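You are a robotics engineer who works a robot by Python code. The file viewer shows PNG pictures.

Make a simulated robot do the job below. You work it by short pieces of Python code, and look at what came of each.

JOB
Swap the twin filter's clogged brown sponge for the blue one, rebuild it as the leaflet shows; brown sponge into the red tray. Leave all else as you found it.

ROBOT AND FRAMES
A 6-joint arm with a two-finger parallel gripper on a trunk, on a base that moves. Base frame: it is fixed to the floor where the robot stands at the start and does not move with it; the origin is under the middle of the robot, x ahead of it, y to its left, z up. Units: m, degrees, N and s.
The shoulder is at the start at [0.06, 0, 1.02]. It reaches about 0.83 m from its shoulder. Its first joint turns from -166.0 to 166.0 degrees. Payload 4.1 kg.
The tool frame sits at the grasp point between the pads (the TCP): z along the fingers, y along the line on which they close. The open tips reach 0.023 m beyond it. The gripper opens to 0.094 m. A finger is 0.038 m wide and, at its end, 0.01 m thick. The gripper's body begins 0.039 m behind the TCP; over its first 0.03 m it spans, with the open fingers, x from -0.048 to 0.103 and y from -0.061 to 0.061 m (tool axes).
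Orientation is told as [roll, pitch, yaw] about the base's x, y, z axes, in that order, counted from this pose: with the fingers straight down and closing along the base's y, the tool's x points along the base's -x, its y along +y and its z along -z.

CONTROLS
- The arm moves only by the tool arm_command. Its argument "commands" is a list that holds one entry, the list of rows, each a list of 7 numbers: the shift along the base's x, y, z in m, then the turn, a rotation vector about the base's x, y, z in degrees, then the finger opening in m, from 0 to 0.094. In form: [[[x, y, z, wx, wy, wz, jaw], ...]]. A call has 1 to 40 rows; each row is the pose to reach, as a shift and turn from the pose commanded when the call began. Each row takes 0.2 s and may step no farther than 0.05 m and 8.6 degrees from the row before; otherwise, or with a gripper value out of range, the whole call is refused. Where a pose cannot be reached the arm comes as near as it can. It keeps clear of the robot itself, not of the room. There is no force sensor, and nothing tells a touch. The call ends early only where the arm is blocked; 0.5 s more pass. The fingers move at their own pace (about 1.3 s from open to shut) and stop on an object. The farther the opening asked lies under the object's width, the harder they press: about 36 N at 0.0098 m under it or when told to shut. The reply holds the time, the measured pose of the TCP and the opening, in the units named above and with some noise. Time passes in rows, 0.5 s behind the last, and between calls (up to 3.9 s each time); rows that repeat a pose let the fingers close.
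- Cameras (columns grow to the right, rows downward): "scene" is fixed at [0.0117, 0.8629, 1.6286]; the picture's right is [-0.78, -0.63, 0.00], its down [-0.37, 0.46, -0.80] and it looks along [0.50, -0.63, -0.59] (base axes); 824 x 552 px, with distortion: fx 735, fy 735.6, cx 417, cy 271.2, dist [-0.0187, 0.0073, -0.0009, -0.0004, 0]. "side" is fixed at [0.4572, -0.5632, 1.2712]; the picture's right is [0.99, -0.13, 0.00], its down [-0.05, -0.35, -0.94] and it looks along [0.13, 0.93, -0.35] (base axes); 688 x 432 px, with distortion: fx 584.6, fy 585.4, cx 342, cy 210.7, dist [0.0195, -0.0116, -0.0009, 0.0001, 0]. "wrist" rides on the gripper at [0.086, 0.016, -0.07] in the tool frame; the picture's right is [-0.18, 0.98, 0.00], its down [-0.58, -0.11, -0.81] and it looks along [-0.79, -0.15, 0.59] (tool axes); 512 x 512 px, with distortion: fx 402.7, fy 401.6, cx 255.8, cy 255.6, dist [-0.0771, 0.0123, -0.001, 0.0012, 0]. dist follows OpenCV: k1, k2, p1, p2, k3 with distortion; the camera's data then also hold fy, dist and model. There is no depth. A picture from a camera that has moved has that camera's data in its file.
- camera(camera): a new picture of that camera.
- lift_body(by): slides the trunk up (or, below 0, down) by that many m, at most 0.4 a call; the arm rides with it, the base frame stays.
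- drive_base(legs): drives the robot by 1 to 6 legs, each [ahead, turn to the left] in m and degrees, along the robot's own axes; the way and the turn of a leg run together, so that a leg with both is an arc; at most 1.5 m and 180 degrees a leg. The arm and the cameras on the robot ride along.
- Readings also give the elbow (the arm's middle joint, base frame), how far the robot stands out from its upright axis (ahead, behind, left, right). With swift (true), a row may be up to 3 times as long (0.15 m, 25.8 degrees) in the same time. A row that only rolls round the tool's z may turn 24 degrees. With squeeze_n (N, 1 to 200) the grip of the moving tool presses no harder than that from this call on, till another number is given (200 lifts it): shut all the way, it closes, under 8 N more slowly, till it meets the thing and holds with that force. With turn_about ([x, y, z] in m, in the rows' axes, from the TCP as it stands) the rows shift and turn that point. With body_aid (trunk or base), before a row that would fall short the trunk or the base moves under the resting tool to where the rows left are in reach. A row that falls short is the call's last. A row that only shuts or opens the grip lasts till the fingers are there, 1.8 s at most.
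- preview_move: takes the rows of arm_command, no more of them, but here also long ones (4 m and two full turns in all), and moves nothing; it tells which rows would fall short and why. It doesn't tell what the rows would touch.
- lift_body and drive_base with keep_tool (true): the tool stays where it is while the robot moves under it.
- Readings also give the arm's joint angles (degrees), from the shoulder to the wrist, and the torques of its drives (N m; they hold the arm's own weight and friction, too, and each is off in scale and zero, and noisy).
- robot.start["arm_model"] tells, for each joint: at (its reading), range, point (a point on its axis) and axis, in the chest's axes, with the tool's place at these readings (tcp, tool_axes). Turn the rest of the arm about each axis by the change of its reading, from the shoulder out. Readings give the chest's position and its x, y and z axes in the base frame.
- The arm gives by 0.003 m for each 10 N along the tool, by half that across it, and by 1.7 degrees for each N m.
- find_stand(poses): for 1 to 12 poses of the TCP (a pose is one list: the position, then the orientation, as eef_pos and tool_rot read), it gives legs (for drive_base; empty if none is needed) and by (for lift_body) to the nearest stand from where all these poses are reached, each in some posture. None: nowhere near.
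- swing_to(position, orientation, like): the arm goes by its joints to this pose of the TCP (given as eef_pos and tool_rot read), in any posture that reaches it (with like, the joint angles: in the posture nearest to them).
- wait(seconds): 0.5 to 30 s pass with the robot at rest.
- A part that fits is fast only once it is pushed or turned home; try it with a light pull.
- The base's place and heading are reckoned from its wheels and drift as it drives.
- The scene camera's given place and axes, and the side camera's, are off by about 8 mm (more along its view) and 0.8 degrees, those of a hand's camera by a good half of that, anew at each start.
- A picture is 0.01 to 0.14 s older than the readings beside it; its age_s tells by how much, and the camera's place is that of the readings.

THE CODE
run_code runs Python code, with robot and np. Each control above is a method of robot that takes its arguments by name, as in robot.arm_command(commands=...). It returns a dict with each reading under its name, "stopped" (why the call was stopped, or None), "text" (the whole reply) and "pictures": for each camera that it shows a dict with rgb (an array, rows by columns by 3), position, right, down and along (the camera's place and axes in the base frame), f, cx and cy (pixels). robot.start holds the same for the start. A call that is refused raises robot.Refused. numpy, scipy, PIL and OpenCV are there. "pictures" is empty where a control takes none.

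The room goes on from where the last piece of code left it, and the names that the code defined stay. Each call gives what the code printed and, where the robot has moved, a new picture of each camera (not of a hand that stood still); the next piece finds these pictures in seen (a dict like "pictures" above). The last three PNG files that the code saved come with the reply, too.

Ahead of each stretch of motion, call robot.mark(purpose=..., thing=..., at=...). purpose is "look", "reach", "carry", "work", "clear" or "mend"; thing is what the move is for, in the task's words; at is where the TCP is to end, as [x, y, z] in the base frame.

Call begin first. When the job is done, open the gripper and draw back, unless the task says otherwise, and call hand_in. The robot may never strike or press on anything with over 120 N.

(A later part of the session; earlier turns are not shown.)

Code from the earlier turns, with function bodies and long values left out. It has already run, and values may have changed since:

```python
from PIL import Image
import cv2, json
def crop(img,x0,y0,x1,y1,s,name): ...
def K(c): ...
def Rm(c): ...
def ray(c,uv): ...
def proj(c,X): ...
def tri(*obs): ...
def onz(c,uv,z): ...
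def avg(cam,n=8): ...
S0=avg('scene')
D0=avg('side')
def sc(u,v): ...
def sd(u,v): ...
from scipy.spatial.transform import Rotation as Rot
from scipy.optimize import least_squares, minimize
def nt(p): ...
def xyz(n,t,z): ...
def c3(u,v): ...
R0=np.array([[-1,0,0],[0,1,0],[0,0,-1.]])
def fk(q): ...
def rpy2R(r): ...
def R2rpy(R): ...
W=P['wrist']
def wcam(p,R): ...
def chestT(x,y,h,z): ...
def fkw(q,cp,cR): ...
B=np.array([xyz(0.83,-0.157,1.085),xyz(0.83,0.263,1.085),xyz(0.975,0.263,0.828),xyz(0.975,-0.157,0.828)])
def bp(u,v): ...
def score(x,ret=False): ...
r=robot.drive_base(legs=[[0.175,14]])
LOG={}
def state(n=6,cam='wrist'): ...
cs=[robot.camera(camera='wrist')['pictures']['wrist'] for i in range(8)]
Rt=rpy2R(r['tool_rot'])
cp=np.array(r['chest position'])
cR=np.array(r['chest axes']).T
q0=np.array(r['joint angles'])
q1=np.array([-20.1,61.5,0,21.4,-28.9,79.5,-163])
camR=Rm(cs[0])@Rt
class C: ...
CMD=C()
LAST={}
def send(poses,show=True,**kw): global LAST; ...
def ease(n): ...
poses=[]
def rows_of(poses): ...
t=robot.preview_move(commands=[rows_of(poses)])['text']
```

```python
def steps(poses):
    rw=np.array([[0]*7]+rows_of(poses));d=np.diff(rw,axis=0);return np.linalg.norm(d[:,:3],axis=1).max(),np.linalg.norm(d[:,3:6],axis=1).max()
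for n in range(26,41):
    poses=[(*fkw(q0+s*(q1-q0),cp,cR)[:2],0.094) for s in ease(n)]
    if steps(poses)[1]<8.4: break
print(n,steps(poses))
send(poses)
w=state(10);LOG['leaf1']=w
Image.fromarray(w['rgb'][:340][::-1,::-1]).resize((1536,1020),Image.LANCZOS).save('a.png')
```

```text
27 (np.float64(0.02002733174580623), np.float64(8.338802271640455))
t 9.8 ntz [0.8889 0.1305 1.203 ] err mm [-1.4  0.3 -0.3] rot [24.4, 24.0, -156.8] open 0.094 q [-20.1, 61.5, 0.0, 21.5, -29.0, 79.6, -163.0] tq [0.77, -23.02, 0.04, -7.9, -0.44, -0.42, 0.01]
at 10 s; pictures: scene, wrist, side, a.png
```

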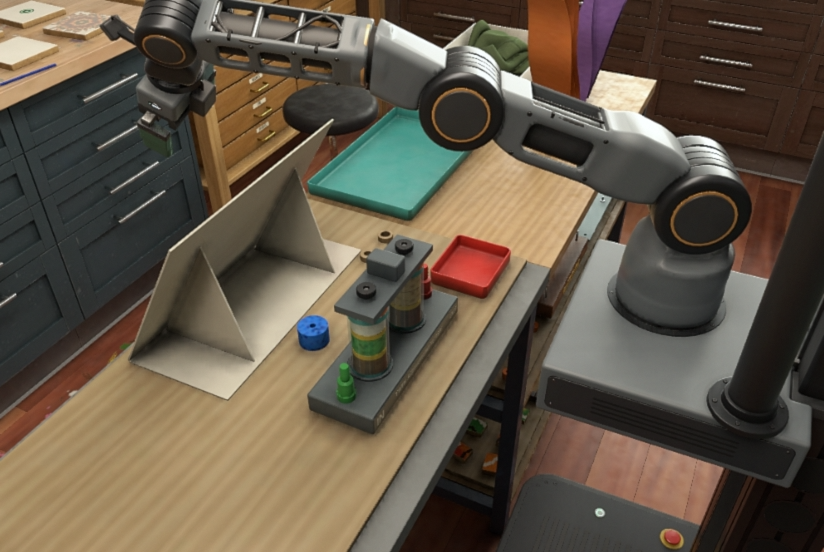

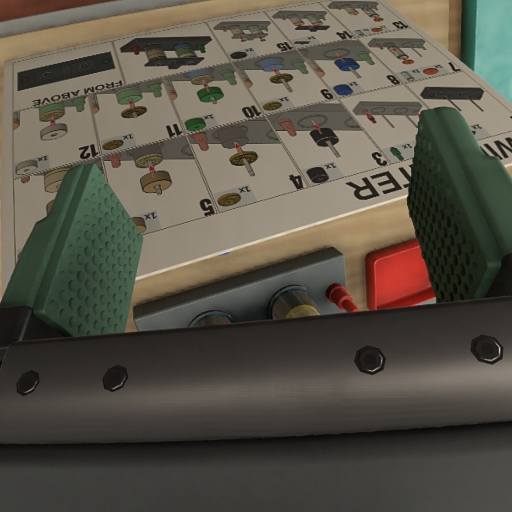

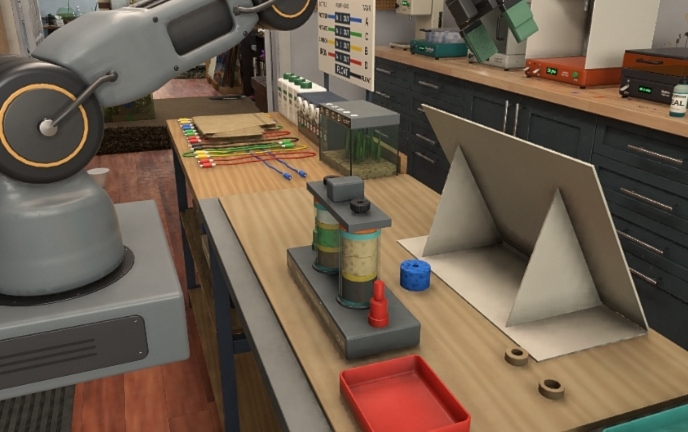

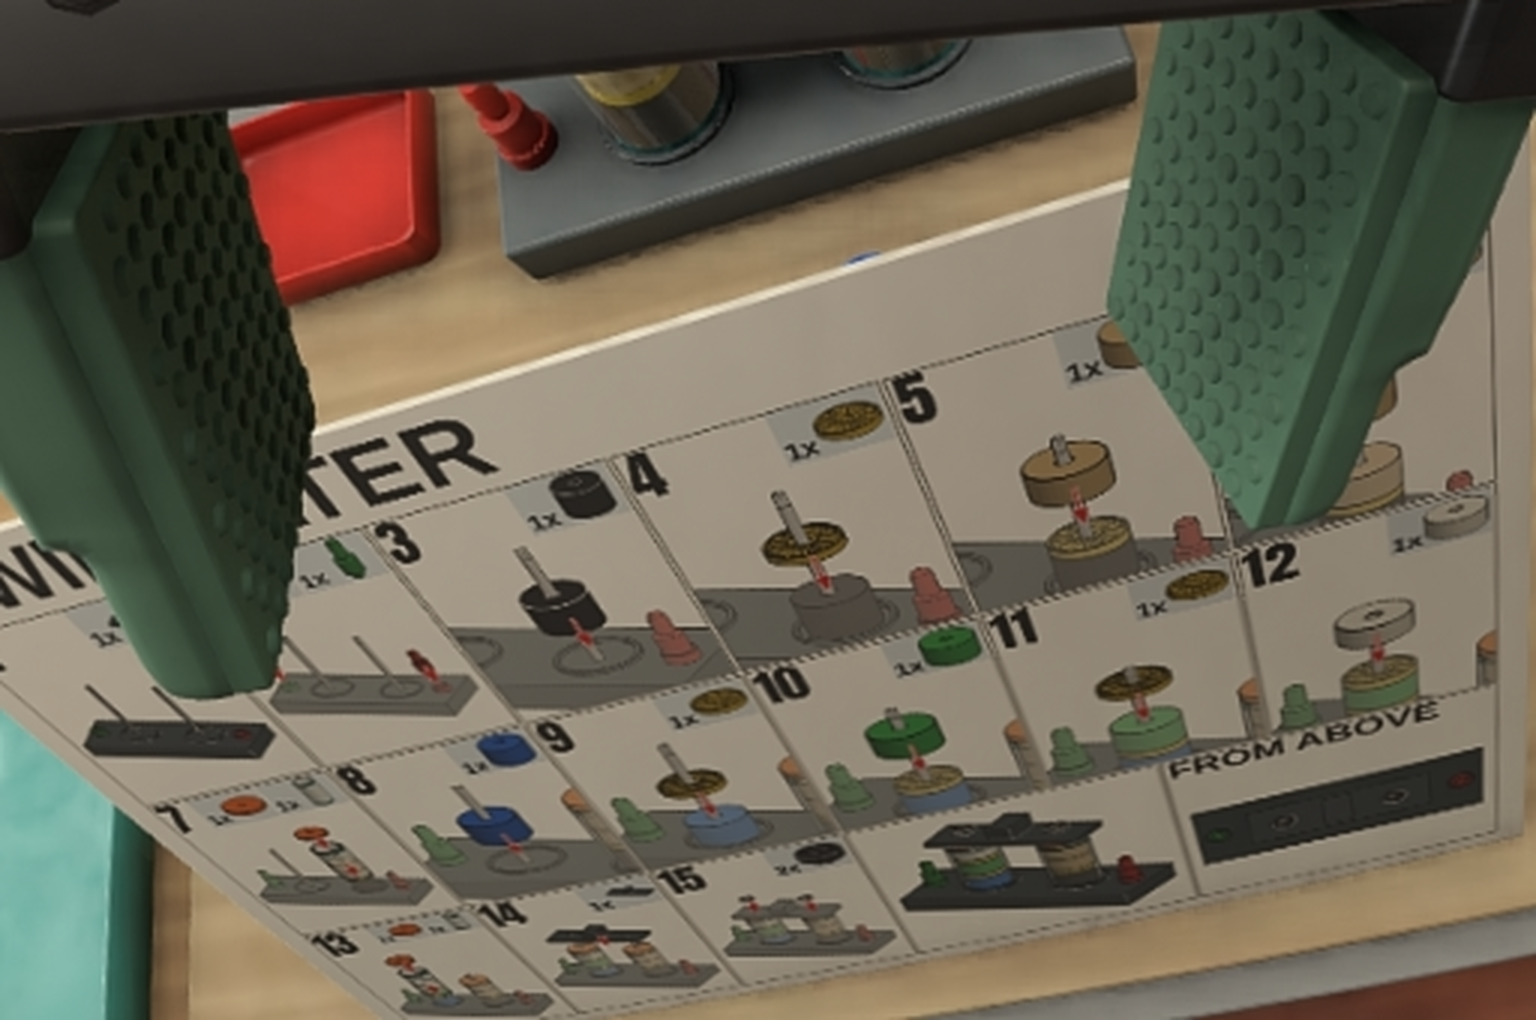

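```python
w=state(24);LOG['leaf1']=w
def rect(c,u0,u1,v0,v1,wd):
    ht=int(wd*(v1-v0)*0.297/((u1-u0)*0.42))
    uu,vv=np.meshgrid(np.linspace(u0,u1,wd),np.linspace(v0,v1,ht))
    X=B[0]+uu[...,None]*(B[1]-B[0])+vv[...,None]*(B[3]-B[0])
    Y=(X.reshape(-1,3)-c['position'])@Rm(c).T;x=Y[:,0]/Y[:,2];y=Y[:,1]/Y[:,2];r2=x*x+y*y;k=c['dist']
    f=1+k[0]*r2+k[1]*r2*r2
    mx=(c['f']*(x*f+2*k[2]*x*y+k[3]*(r2+2*x*x))+c['cx']).reshape(ht,wd).astype(np.float32);my=(c['fy']*(y*f+k[2]*(r2+2*y*y)+2*k[3]*x*y)+c['cy']).reshape(ht,wd).astype(np.float32)
    im=cv2.remap(c['rgb'],mx,my,cv2.INTER_LANCZOS4)
    return np.clip(im*1.6,0,255).astype(np.uint8)
Image.fromarray(rect(w,-0.03,1.03,0,1.08,1500)).save('a.png')
Image.fromarray(rect(w,-0.03,0.53,0.35,1.05,1400)).save('b.png')
Image.fromarray(rect(w,0.47,1.03,0.35,1.05,1400)).save('c.png')
```

```text
at 10 s; pictures: a.png, b.png, c.png
```

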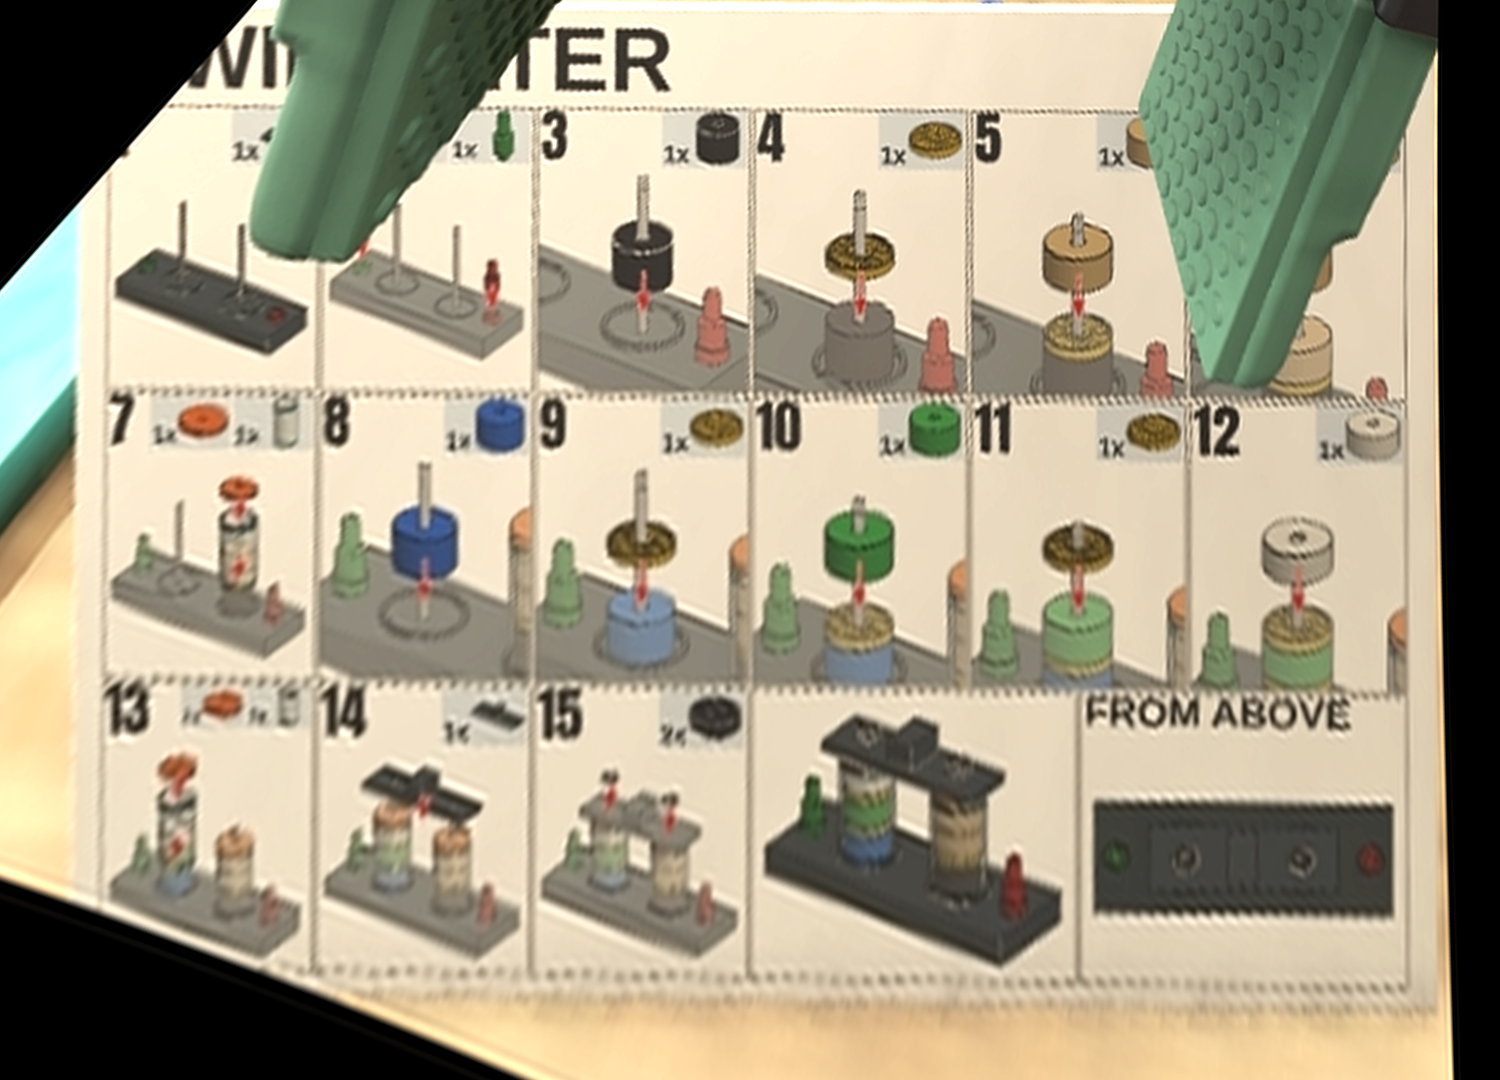

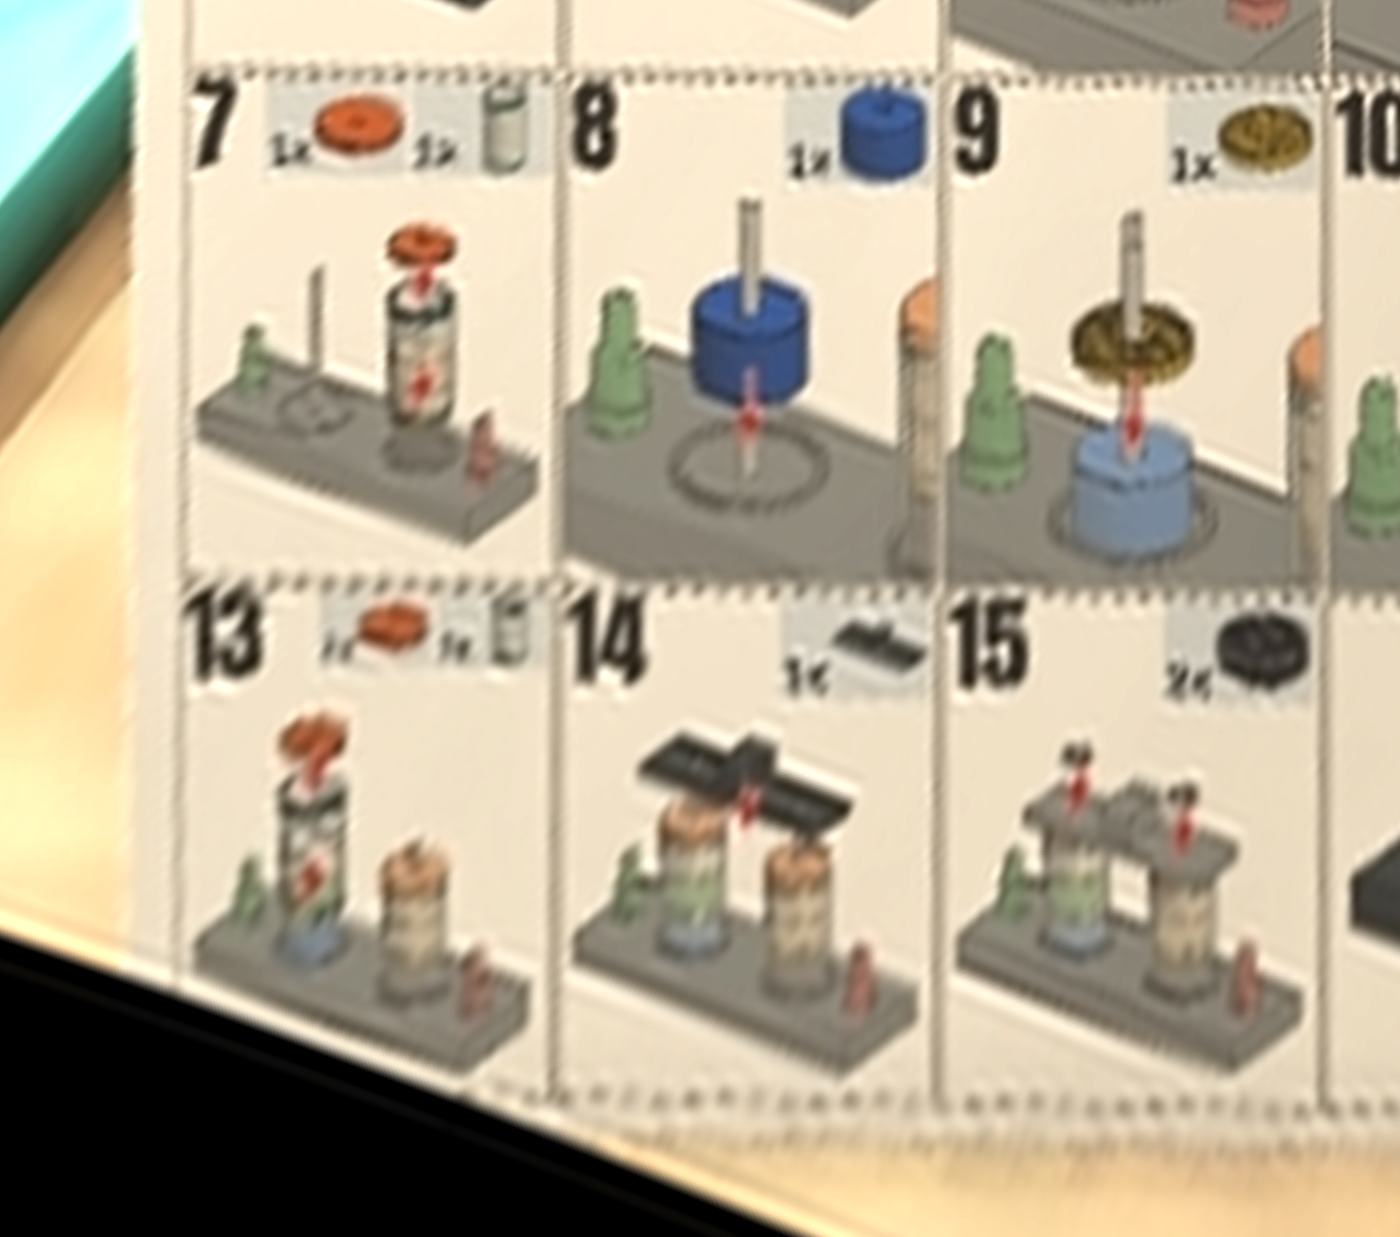

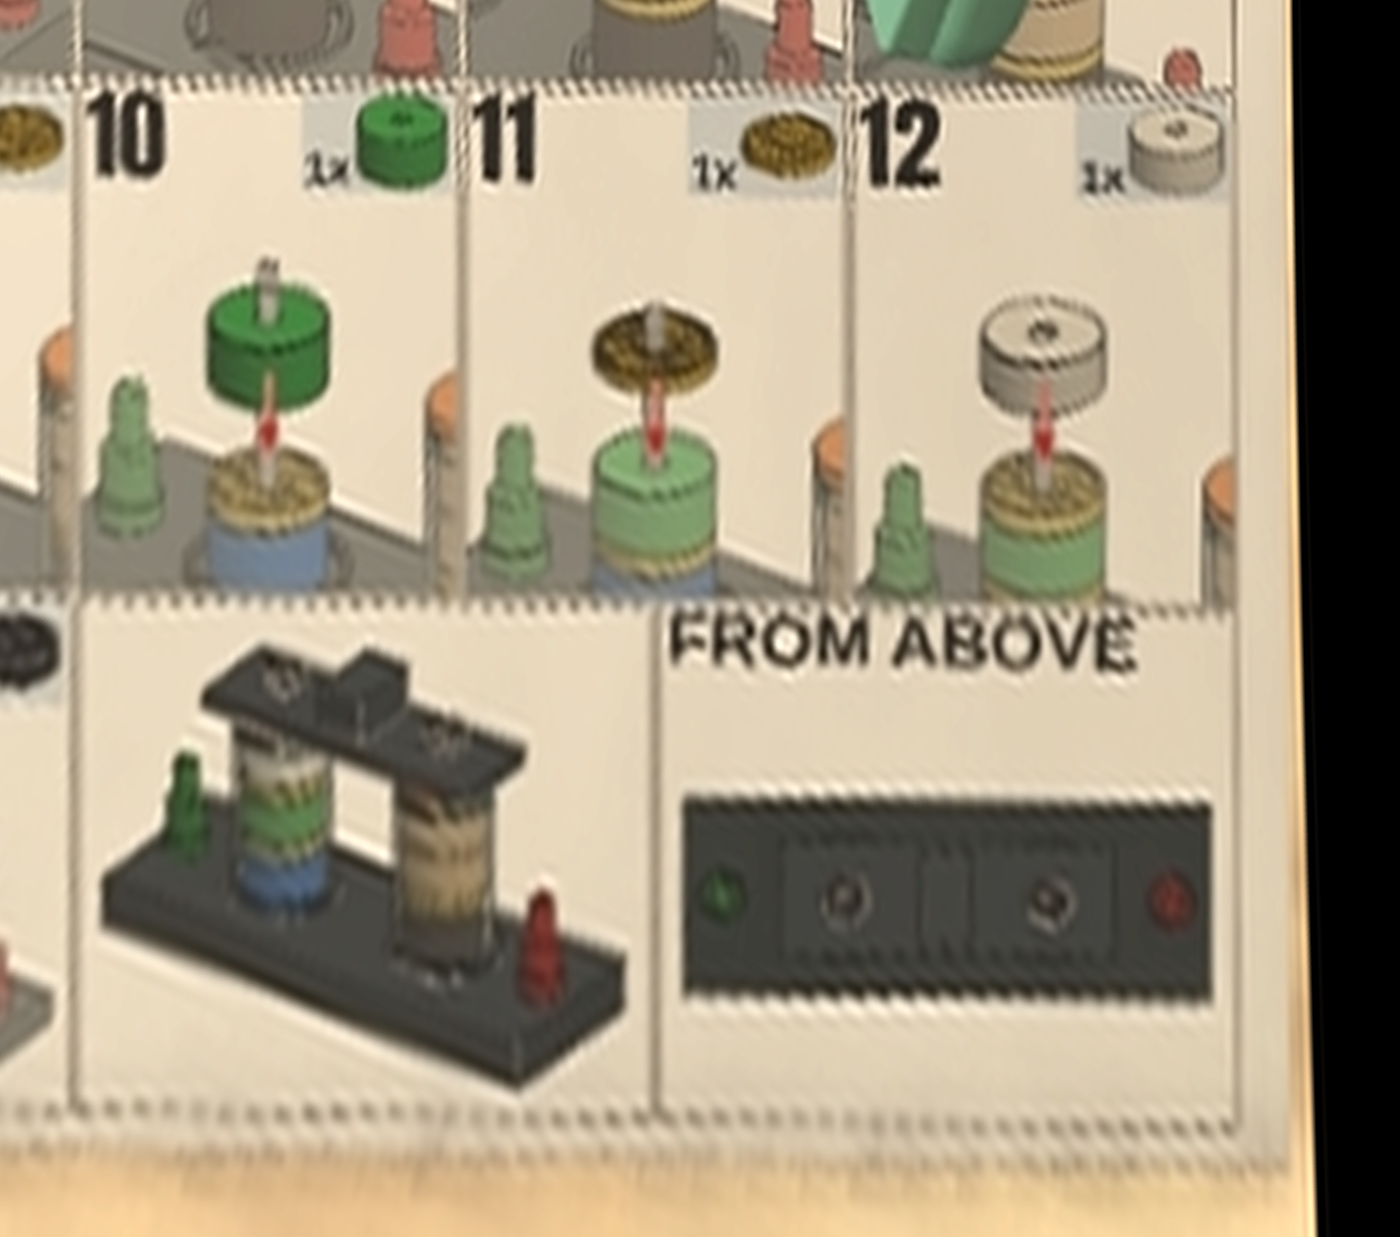

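```python
def ori(yaw,tilt=0):
    # yaw: from the table's n axis; tilt: fingers lean forward, camera below
    return Rot.from_euler('z',14+yaw,degrees=True).as_matrix()@Rot.from_euler('y',-tilt,degrees=True).as_matrix()@R0
def ik(p,R,qs,cp_=None,cR_=None):
    cp_=cp if cp_ is None else cp_; cR_=cR if cR_ is None else cR_
    def f(x):
        a,b,_=fkw([x[0],x[1],0,*x[2:]],cp_,cR_);return np.r_[a-p,0.2*Rot.from_matrix(b@R.T).as_rotvec()]
    s=least_squares(f,np.delete(qs,2));return np.insert(s.x,2,0),np.linalg.norm(s.fun)
def jpath(qa,qb,j,pend=None,Rend=None,maxd=0.035):
    pa,Ra,_=fkw(qa,cp,cR);pb,Rb,_=fkw(qb,cp,cR);da=CMD.p-pa;db=(pend-pb) if pend is not None else 0*da
    for n in range(3,80):
        poses=[]
        for s in ease(n):
            p,R,_=fkw(qa+s*(qb-qa),cp,cR);poses.append((p+(1-s)*da+s*db,R,CMD.j+s*(j-CMD.j)))
        if Rend is not None: poses[-1]=(poses[-1][0],Rend,j)
        a,b=steps(poses)
        if a<maxd and b<8.3: return poses
qa=np.array(LAST['joint angles'])
pA=xyz(0.64,0.10,1.13);RA=ori(140)
qb,e=ik(pA,RA,np.array([-20,20,0,100,0,60,-120.]));print(qb,e)
poses=jpath(qa,qb,0.094,pA,RA)
for p,R,j in poses: print(nt(p))
print(proj(wcam(pA,RA),[xyz(.61,.025,1.0),xyz(.61,.14,1.0),xyz(.74,.095,.86),xyz(.61,.21,.92)]))
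```

```text
[ -16.5195   15.6218    0.      104.8886    0.0003   59.4575 -123.5136] 5.837879864853028e-11
[0.8838 0.1307 1.2006]
[0.8735 0.1307 1.1967]
[0.8588 0.1299 1.1918]
[0.8393 0.1282 1.1857]
[0.8151 0.1255 1.1786]
[0.7869 0.1219 1.1707]
[0.7559 0.1176 1.1621]
[0.7238 0.1129 1.1533]
[0.6923 0.1081 1.1447]
[0.6637 0.1037 1.1367]
[0.64 0.1  1.13]
[[ 428.1757  -62.2642]
 [ 253.2354  117.2135]
 [ 133.2307 -184.9102]
 [ 198.8826  116.4983]]
at 10 s; pictures: none, as the robot has not moved
```

```python
pA=xyz(0.70,0.11,1.15);RA=ori(155)
qb,e=ik(pA,RA,np.array([-20,20,0,100,0,60,-120.]));print(qb,e)
print(proj(wcam(pA,RA),[xyz(.61,.025,1.0),xyz(.61,.14,1.0),xyz(.61,-.047,.92),xyz(.61,.21,.92)]))
poses=jpath(qa,qb,0.094,pA,RA)
robot.mark(purpose='reach',thing='thumb nut',at=list(xyz(.61,.14,1.015)))
send(poses)
w=state(12);LOG['A']=w;LOG['A_s']=avg('scene',6);LOG['A_d']=avg('side',6)
crop(w['rgb'],0,0,512,340,3,'a.png')
```

```text
[ -15.6473   24.7215    0.       88.1088    0.0015   67.1376 -139.3863] 2.897365260372081e-09
[[471.4084  59.8429]
 [297.8354 151.0804]
 [543.9903 -62.8769]
 [224.1845 129.5748]]
t 11.8 ntz [0.6994 0.1105 1.1508] err mm [-0.6  0.5  0.8] rot [-0.1, 0.0, 169.1] open 0.094 q [-15.6, 24.5, 0.0, 88.3, 0.0, 67.1, -139.5] tq [0.0, -15.49, -0.11, -8.19, 0.01, 0.06, 0.01]
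at 12 s; pictures: scene, wrist, side, a.png
```

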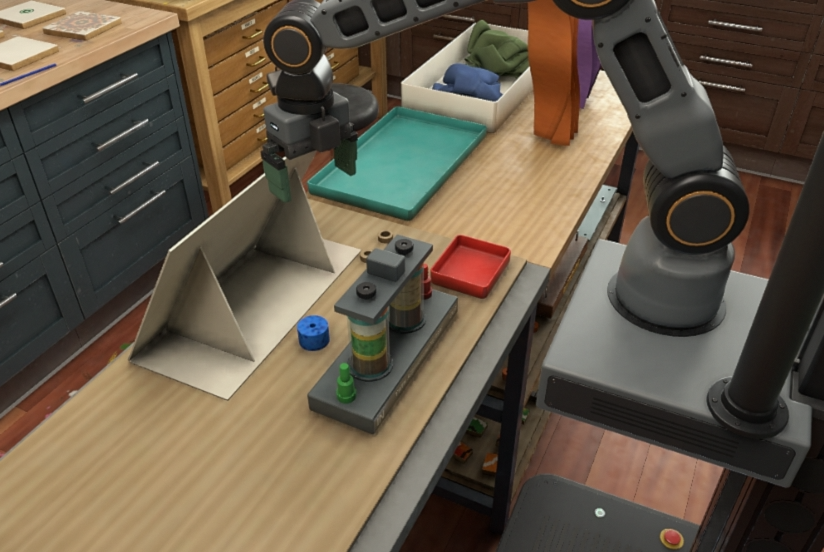

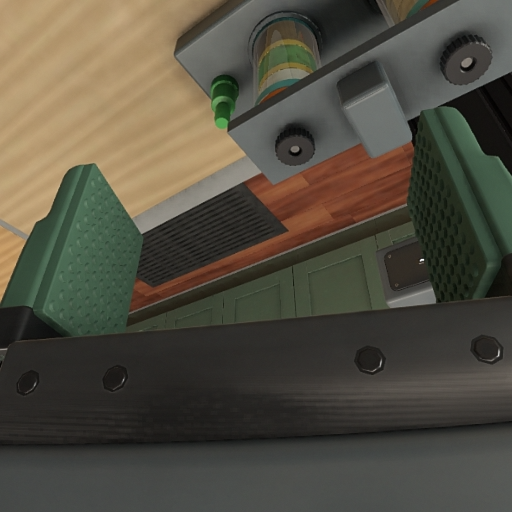

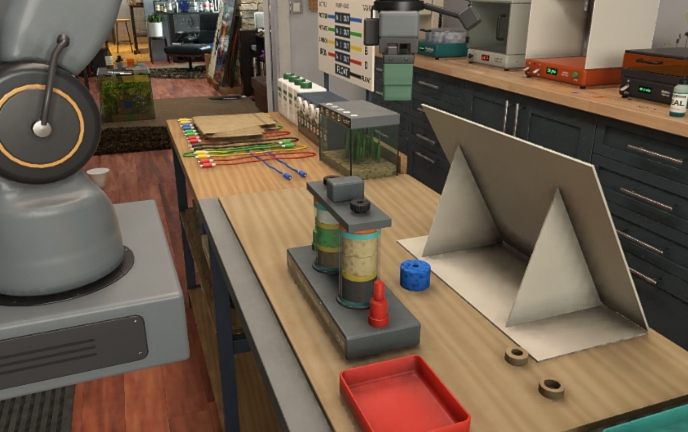

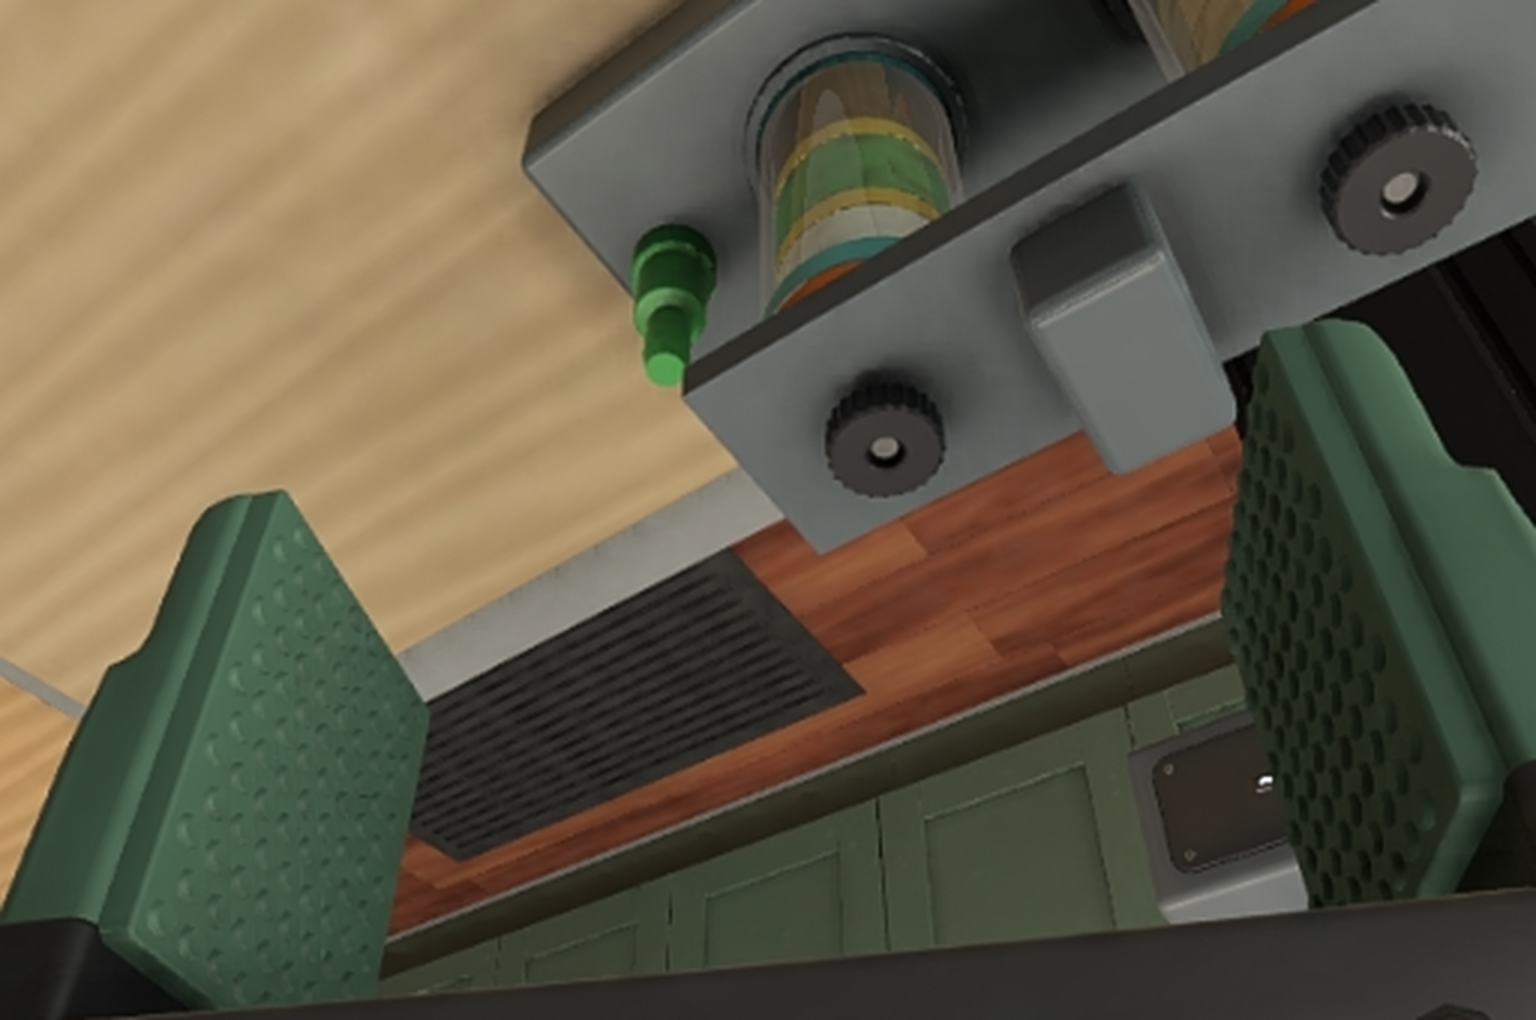

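```python
qa=np.array(LAST['joint angles'])
pB=xyz(0.59,0.125,1.085);RB=ori(-10)
qb,e=ik(pB,RB,np.array([-20,20,0,100,0,60,-20.]));print(qb,e)
print(proj(wcam(pB,RB),[xyz(.61,.025,1.0),xyz(.61,.14,1.0),xyz(.74,.095,.86),xyz(.61,.21,.92)]))
poses=jpath(qa,qb,0.094,pB,RB);print(len(poses))
send(poses)
w=state(12);LOG['B']=w;LOG['B_s']=avg('scene',6);LOG['B_d']=avg('side',6)
crop(w['rgb'],0,0,512,340,3,'a.png')
```

```text
[-22.154   13.3966   0.     116.6949  -0.0037  49.8765  32.1234] 5.540039654374606e-09
[[ 90.7557 176.5522]
 [305.7743 106.3729]
 [283.7087 150.6942]
 [423.2084 -19.5528]]
24
t 17.0 ntz [0.5896 0.1241 1.0855] err mm [-0.4 -0.9  0.5] rot [-0.1, 0.1, 4.2] open 0.094 q [-22.1, 13.4, 0.0, 116.5, -0.1, 50.1, 32.0] tq [0.21, -11.98, 0.29, -6.62, 0.11, -0.01, -0.05]
at 17 s; pictures: scene, wrist, side, a.png
```

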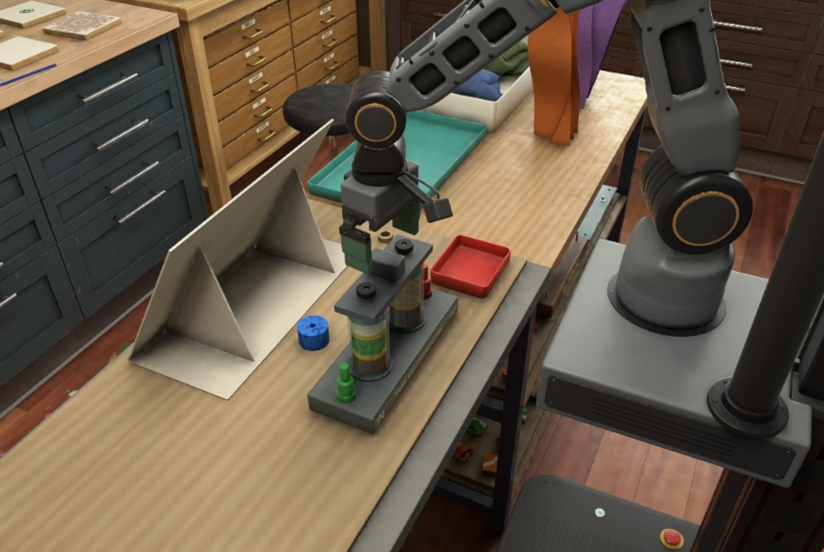

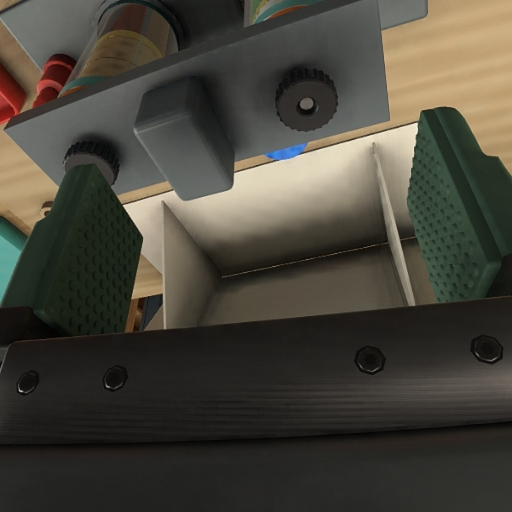

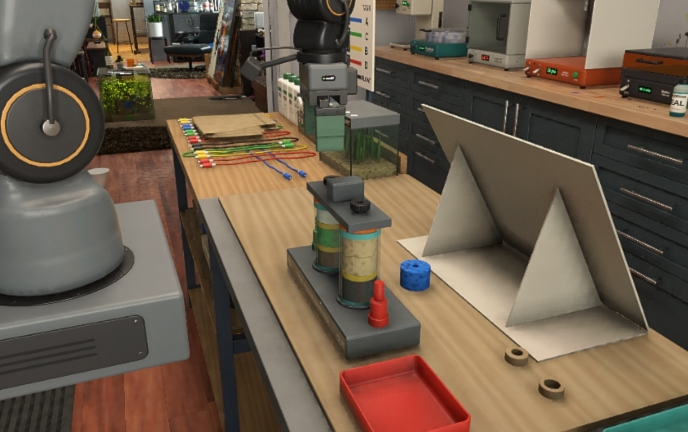

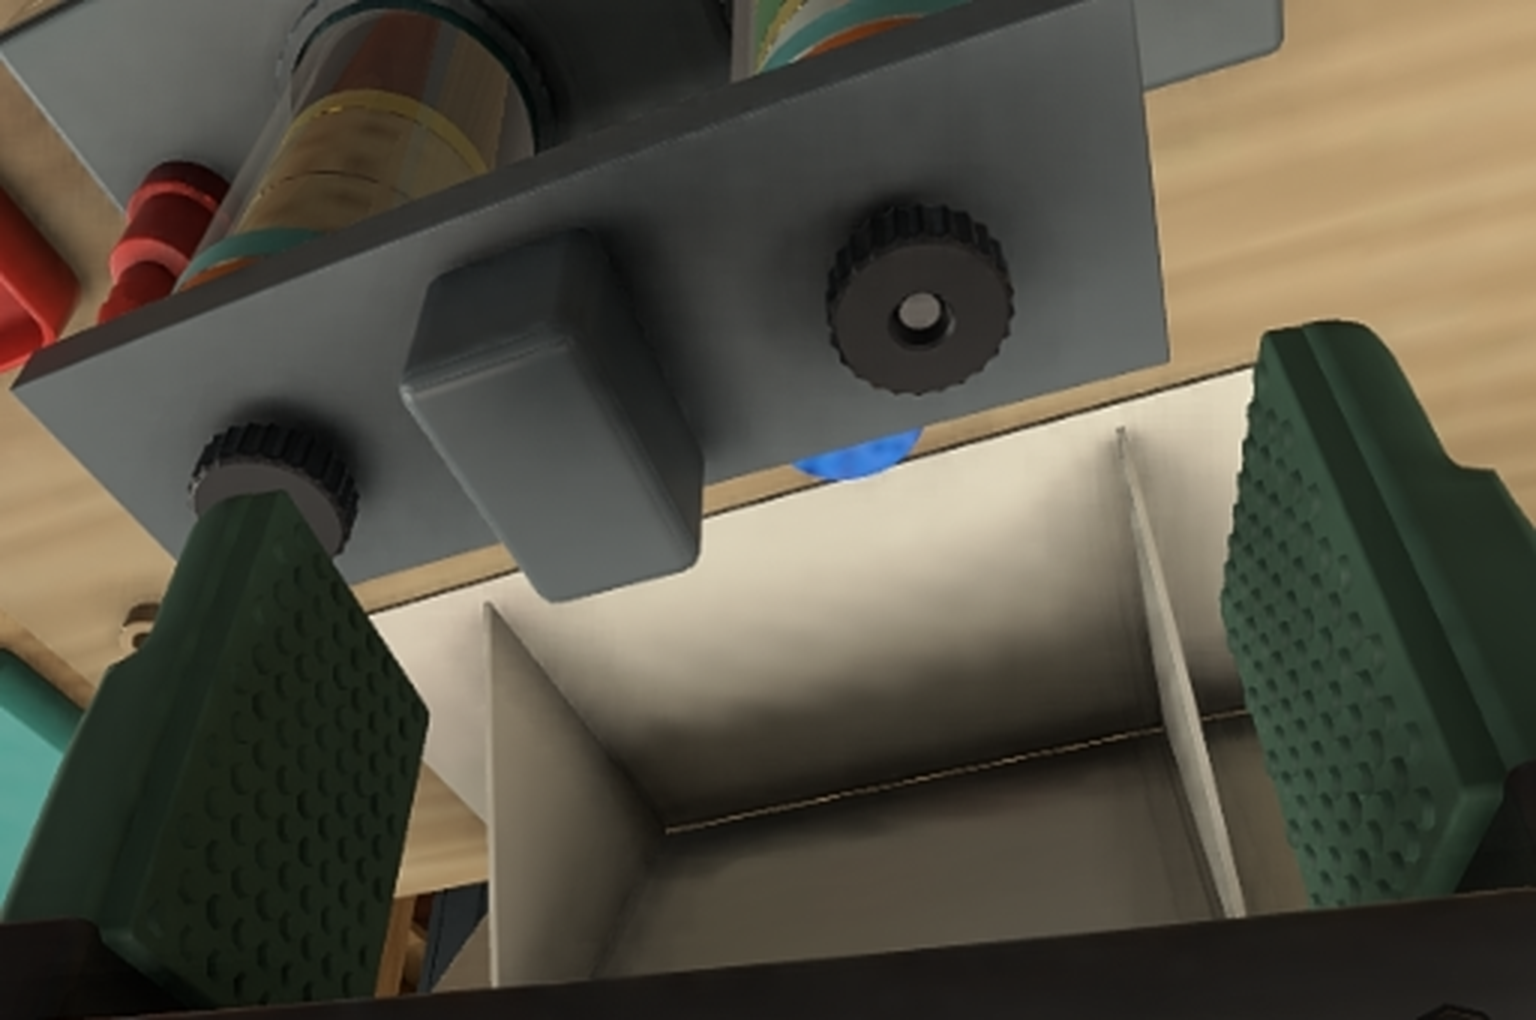

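```python
from PIL import ImageDraw
LOG['A']['cmd']=(pA,RA);LOG['B']['cmd']=(pB,RB);LOG['leaf1']['cmd']=fkw(q1,cp,cR)[:2];LOG['w1']['cmd']=(np.array([0.6001,0.0186,1.132]),rpy2R([0,0,14.0]))
S0=avg('scene',1) if False else S0
V={'S':S0,'D':D0,'A':LOG['A'],'B':LOG['B'],'L':LOG['leaf1'],'W':LOG['w1']}
def t3(u,v): return ((u+.5)/3-.5,(v+.5)/3-.5)
def lf(u,v): return (511-((u+.5)/3-.5),339-((v+.5)/3-.5))
def a3(u,v): return (110+(u+.5)/3-.5,100+(v+.5)/3-.5)
def b3(u,v): return (380+(u+.5)/3-.5,80+(v+.5)/3-.5)
def c7(u,v): return (320+(u+.5)/7-.5,230+(v+.5)/7-.5)
OBS={
'rodIN':{'A':t3(884,446),'B':t3(920,310),'S':c7(323,410)},
'rodOUT':{'A':t3(1403,186),'S':c7(588,103)},
'bINfar':{'A':t3(684,395),'B':t3(1168,358),'S':c7(99,530)},
'bINnear':{'A':t3(820,554),'S':c7(378,621),'D':sd(148,91)},
'bOUTnear':{'B':t3(12,388),'S':c7(790,106),'D':sd(315,262)},
'bOUTfar':{'S':c7(540,33),'D':sd(484,236),'W':(470,67)},
'green':{'A':t3(665,368),'S':c7(170,952)},
'gusR':{'B':t3(487,602),'S':a3(673,518),'D':b3(378,740),'W':(335,129)},
'gusL':{'B':t3(1120,428),'S':a3(433,783),'D':b3(127,528)},
'gusRi':{'B':t3(666,831),'S':a3(437,442)},
'footR':{'S':a3(751,452),'D':b3(474,844),'W':(262,131)},
'ring1':{'S':a3(826,404),'D':b3(515,913),'W':(210,126)},
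'ring2':{'D':b3(410,818),'W':(273,117)},
'blue':{'S':sc(131,461),'D':sd(582,423),'W':(510,75)},
'baseOUTfar':{'L':lf(508,256),'D':sd(600,655)},
'baseINfar':{'L':lf(1134,60),'A':t3(524,163),'S':sc(112,742),'B':t3(1283,45)},
'topL':{'S':a3(178,455),'D':b3(124,75)},
'topR':{'S':a3(669,58),'D':b3(641,257)},
'footL':{'S':a3(352,898),'D':b3(50,483)},
}
def patches(items,name,h=8,s=12,cols=8):
    n=len(items);w_=(2*h+1)*s;im=Image.new('RGB',(cols*w_,((n+cols-1)//cols)*w_))
    for i,(lab,img,uv) in enumerate(items):
        M=np.array([[1/s,0,uv[0]-(w_/2-.5)/s],[0,1/s,uv[1]-(w_/2-.5)/s]])
        p=cv2.warpAffine(img,M,(w_,w_),flags=cv2.INTER_CUBIC|cv2.WARP_INVERSE_MAP).astype(float)
        lo,hi=np.percentile(p,1),np.percentile(p,99.5);p=np.clip((p-lo)/(hi-lo+1)*255,0,255).astype(np.uint8)
        p=Image.fromarray(p);d=ImageDraw.Draw(p);c=w_/2-.5
        d.line([(c-5,c),(c+5,c)],fill=(255,0,255));d.line([(c,c-5),(c,c+5)],fill=(255,0,255));d.text((2,2),lab,fill=(255,255,0));d.rectangle([0,0,w_-1,w_-1],outline=(0,0,0))
        im.paste(p,((i%cols)*w_,(i//cols)*w_))
    im.save(name)
FING={'f1':t3(285,490),'f2':t3(429,714),'f3':t3(1266,334),'f4':t3(1221,603)}
items=[(k+' '+v,V[v]['rgb'],uv) for k,o in OBS.items() for v,uv in o.items()]+[(k,V['A']['rgb'],uv) for k,uv in FING.items()]
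patches(items[:32],'a.png',h=7);patches(items[32:],'b.png',h=7)
```

```text
at 17 s; pictures: a.png, b.png
```

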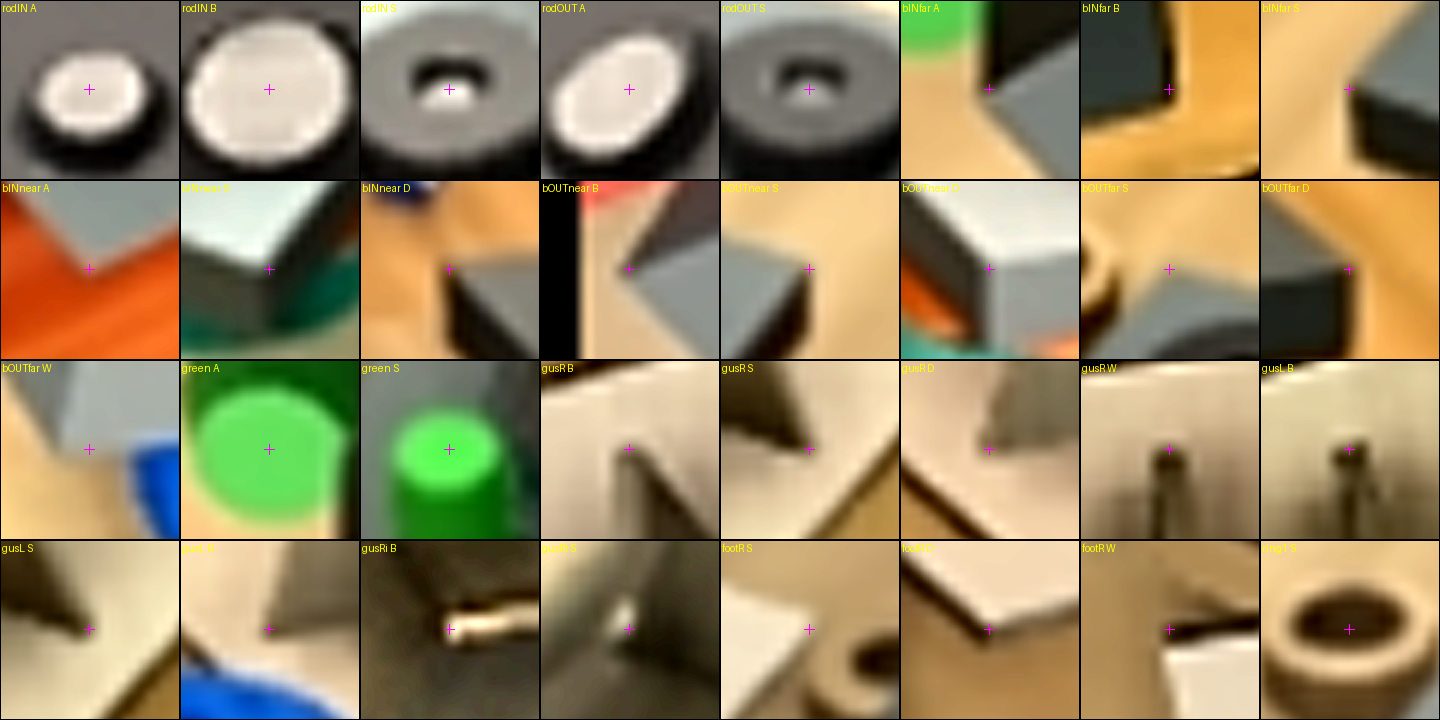

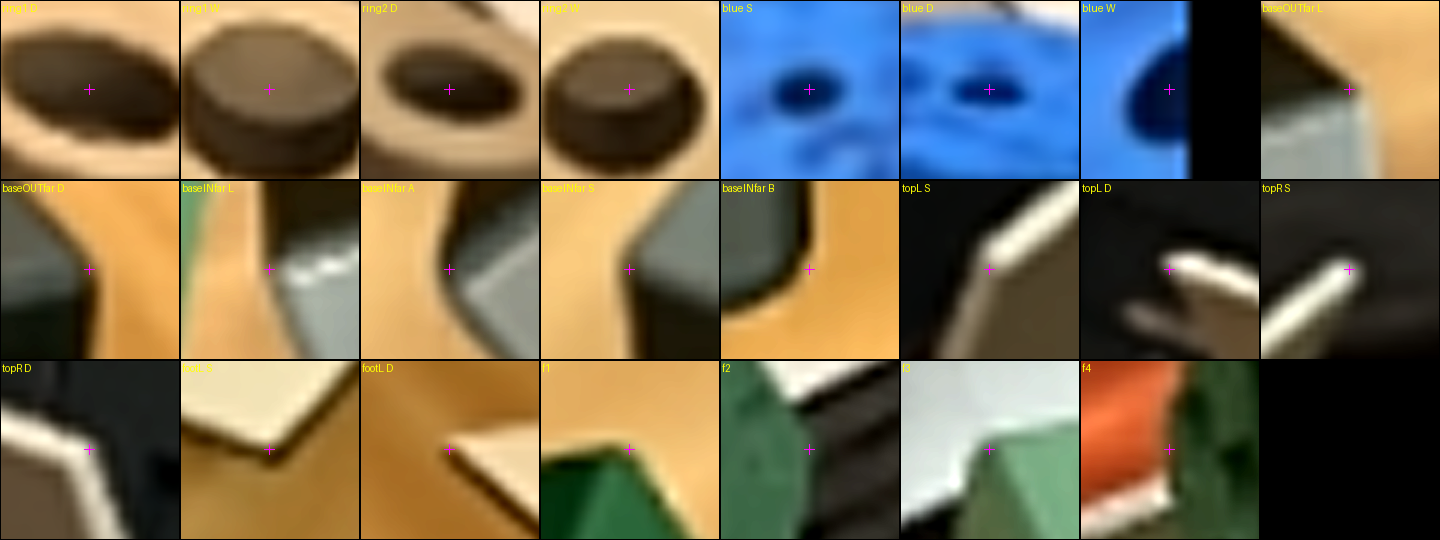

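```python
def adj(k,v,du,dv): o=OBS[k][v];OBS[k][v]=(o[0]+du/12,o[1]+dv/12)
for a in [('rodIN','A',2,4),('rodIN','B',-2,2),('rodIN','S',-2,10),('rodOUT','A',-12,5),('rodOUT','S',0,8),('bINfar','A',-2,6),('bINfar','B',5,12),('bINfar','S',0,-2),('bINnear','A',3,4),('bINnear','S',-7,2),('bINnear','D',-6,-4),('bOUTnear','B',-7,2),('bOUTnear','S',2,-6),('bOUTnear','D',-4,-6),('bOUTfar','S',5,0),('bOUTfar','D',5,-2),('bOUTfar','W',-30,5),('green','A',0,5),('green','S',-2,0),('gusR','B',0,0),('gusR','S',0,2),('gusR','D',-6,3),('gusL','B',0,-3),('gusL','S',2,6),('gusL','D',-2,8),('gusR','W',0,2),('footR','S',2,-12),('footR','D',-2,8),('footR','W',-6,15),('ring1','S',0,-8),('ring1','D',2,-3),('ring1','W',3,18),('ring2','D',3,-4),('ring2','W',-5,14),('blue','S',-2,2),('blue','D',0,2),('blue','W',5,2),('baseOUTfar','L',5,3),('topL','D',6,-5),('topR','D',-6,3),('footL','S',4,10),('footL','D',-3,0)]: adj(*a)
del OBS['gusRi']
FING={'f1':(FING['f1'][0]-0.2,FING['f1'][1]-0.3),'f2':(FING['f2'][0]+0.2,FING['f2'][1]-0.5),'f3':(FING['f3'][0]-0.6,FING['f3'][1]-0.7),'f4':(FING['f4'][0]-0.3,FING['f4'][1])}
SIG={'baseINfar':2,'baseOUTfar':2,'gusR':1,'gusL':1,'topL':1,'topR':1,'blue':.7}
camp0=np.array([0.0862,0.0157,-0.0702]);camR0=camR.copy()
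S00=dict(S0);D00=dict(D0)
def setcam(c,pos,M):
    c=dict(c);c['position']=pos;c['right'],c['down'],c['along']=M;return c
def rv(v): return Rot.from_rotvec(v).as_matrix()
def BA(OBS,V,extra=None,verbose=True):
    names=list(OBS);wv=[k for k in V if k not in 'SD']
    def cams(x):
        hp=camp0+x[0:3];hR=rv(x[3:6])@camR0
        out={'S':setcam(S00,S00['position']+x[6:9],rv(x[9:12])@Rm(S00)),'D':setcam(D00,D00['position']+x[12:15],rv(x[15:18])@Rm(D00))}
        for i,k in enumerate(wv):
            p,R=V[k]['cmd'];d=x[21+6*i:27+6*i];p=p+d[:3];R=rv(d[3:])@R
            out[k]=setcam(V[k],p+R@hp,hR@R.T)
        return out,hp,hR
    o=21+6*len(wv);c0=cams(np.zeros(o))[0]
    x0=np.r_[np.zeros(o),np.concatenate([tri(*[(c0[v],uv) for v,uv in OBS[k].items()])[0] for k in names])]
    def f(x,dbg=False):
        c,hp,hR=cams(x);X={k:x[o+3*i:o+3*i+3] for i,k in enumerate(names)};r=[]
        for k in names:
            for v,uv in OBS[k].items():
                e=proj(c[v],X[k])[0]-uv;r.append(e/SIG.get(k,.4))
                if dbg and np.linalg.norm(e)>.6: print('  ',k,v,e.round(2))
        ct=setcam(W,hp,hR);w_,g,l=np.array([.0185,.047,.023])+x[18:21]
        for k,Xf in zip(['f1','f2','f3','f4'],[(w_,-g,l),(-w_,-g,l),(w_,g,l),(-w_,g,l)]):
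            e=proj(ct,Xf)[0]-FING[k];r.append(e/1.0)
            if dbg: print('  ',k,e.round(2))
        r+= [x[0:3]/.004,x[3:6]/.009,x[6:9]/.012,x[9:12]/.014,x[12:15]/.012,x[15:18]/.014,x[18:21]/.0008]
        for i in range(len(wv)): r+=[x[21+6*i:24+6*i]/.0004,x[24+6*i:27+6*i]/.0015]
        b=[X[k] for k in ['bINfar','bINnear','bOUTnear','bOUTfar']];zb=np.mean([a[2] for a in b])
        r.append(np.array([a[2]-zb for a in b])/.0003);r.append((b[0]-b[1]+b[2]-b[3])/.0003);r.append([(b[0]-b[1])@(b[2]-b[1])/.19/.0003,(X['rodIN'][2]-X['rodOUT'][2])/.0002,(X['gusR'][2]-X['gusL'][2])/.0005,(X['footR'][2]-X['footL'][2])/.0005])
        if extra: r.append(extra(X))
        return np.concatenate(r)
    s=least_squares(f,x0,x_scale=1e-3,loss='soft_l1',f_scale=2);x=s.x;f(x,verbose)
    sd_=np.sqrt(np.diag(np.linalg.inv(s.jac.T@s.jac)))
    c,hp,hR=cams(x);X={k:x[o+3*i:o+3*i+3] for i,k in enumerate(names)}
    if verbose:
        print('cost',s.cost,'hand',x[:3]*1000,np.degrees(x[3:6]),'sd',sd_[:3]*1000,'fing',x[18:21]*1000);print('S',x[6:9]*1000,np.degrees(x[9:12]),'D',x[12:15]*1000,np.degrees(x[15:18]))
        for i,k in enumerate(wv): print(k,x[21+6*i:24+6*i]*1000,np.degrees(x[24+6*i:27+6*i]))
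        for i,k in enumerate(names): print(k,nt(X[k]),(sd_[o+3*i:o+3*i+3]*1000).round(1))
    return c,hp,hR,X
CAM,camp,camR,X=BA(OBS,V)
```

```text
baseOUTfar L [-0.27  0.73]
   baseOUTfar D [0.7 0.2]
   baseINfar A [-1.34  0.75]
   baseINfar B [-1.15 -0.35]
   f1 [ 0.11 -0.07]
   f2 [-0.41 -0.89]
   f3 [-0.54 -0.08]
   f4 [0.28 1.32]
cost 10.37692048654743 hand [ 2.2048 -0.7587 -1.6028] [ 0.0446 -0.1978 -0.4501] sd [0.9346 0.4667 0.9872] fing [-0.2441  0.8031  0.0614]
S [ 6.2295 -4.806   6.6554] [ 1.2292 -0.4698 -0.2533] D [-1.3631 -4.6653  2.3419] [ 0.3492 -0.1409 -0.0579]
A [ 0.0454 -0.1562 -0.0183] [-0.0028 -0.0146  0.023 ]
B [-0.0362  0.1037 -0.066 ] [-0.0247  0.0069  0.0029]
L [-0.0192  0.0047  0.0039] [ 0.0005  0.006  -0.0044]
W [0.0049 0.0563 0.0708] [ 0.0239 -0.009  -0.0039]
rodIN [0.6103 0.1409 0.9965] [0.5 0.4 1.1]
rodOUT [0.6068 0.0253 0.9965] [0.5 0.5 1.1]
bINfar [0.642  0.1765 0.9841] [0.5 0.5 1.1]
bINnear [0.5805 0.1785 0.984 ] [0.6 0.5 1.1]
bOUTnear [ 0.5746 -0.01    0.984 ] [0.6 0.5 1.1]
bOUTfar [ 0.6359 -0.0121  0.984 ] [0.5 0.5 1.2]
green [0.6126 0.2104 0.9112] [0.7 0.7 1.5]
gusR [ 0.7942 -0.0727  0.8154] [1.5 1.2 2.3]
gusL [0.7974 0.1781 0.8154] [1.6 1.2 2.4]
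footR [ 0.7839 -0.1565  0.814 ] [1.5 1.1 2.3]
ring1 [ 0.7588 -0.2104  0.8243] [1.5 1.2 2.3]
ring2 [ 0.761  -0.1403  0.8238] [1.5 1.1 2.3]
blue [0.7375 0.0949 0.8457] [1.1 1.1 2.1]
baseOUTfar [ 0.6579 -0.0657  0.8479] [2.3 2.9 3.3]
baseINfar [0.6659 0.2298 0.8474] [1.2 1.3 2.8]
topL [0.8296 0.2619 1.0752] [2.2 1.8 2.1]
topR [ 0.8241 -0.157   1.0762] [2. 2. 2.]
footL [0.7882 0.262  0.8139] [1.5 1.4 2.3]
at 17 s; pictures: none, as the robot has not moved
```

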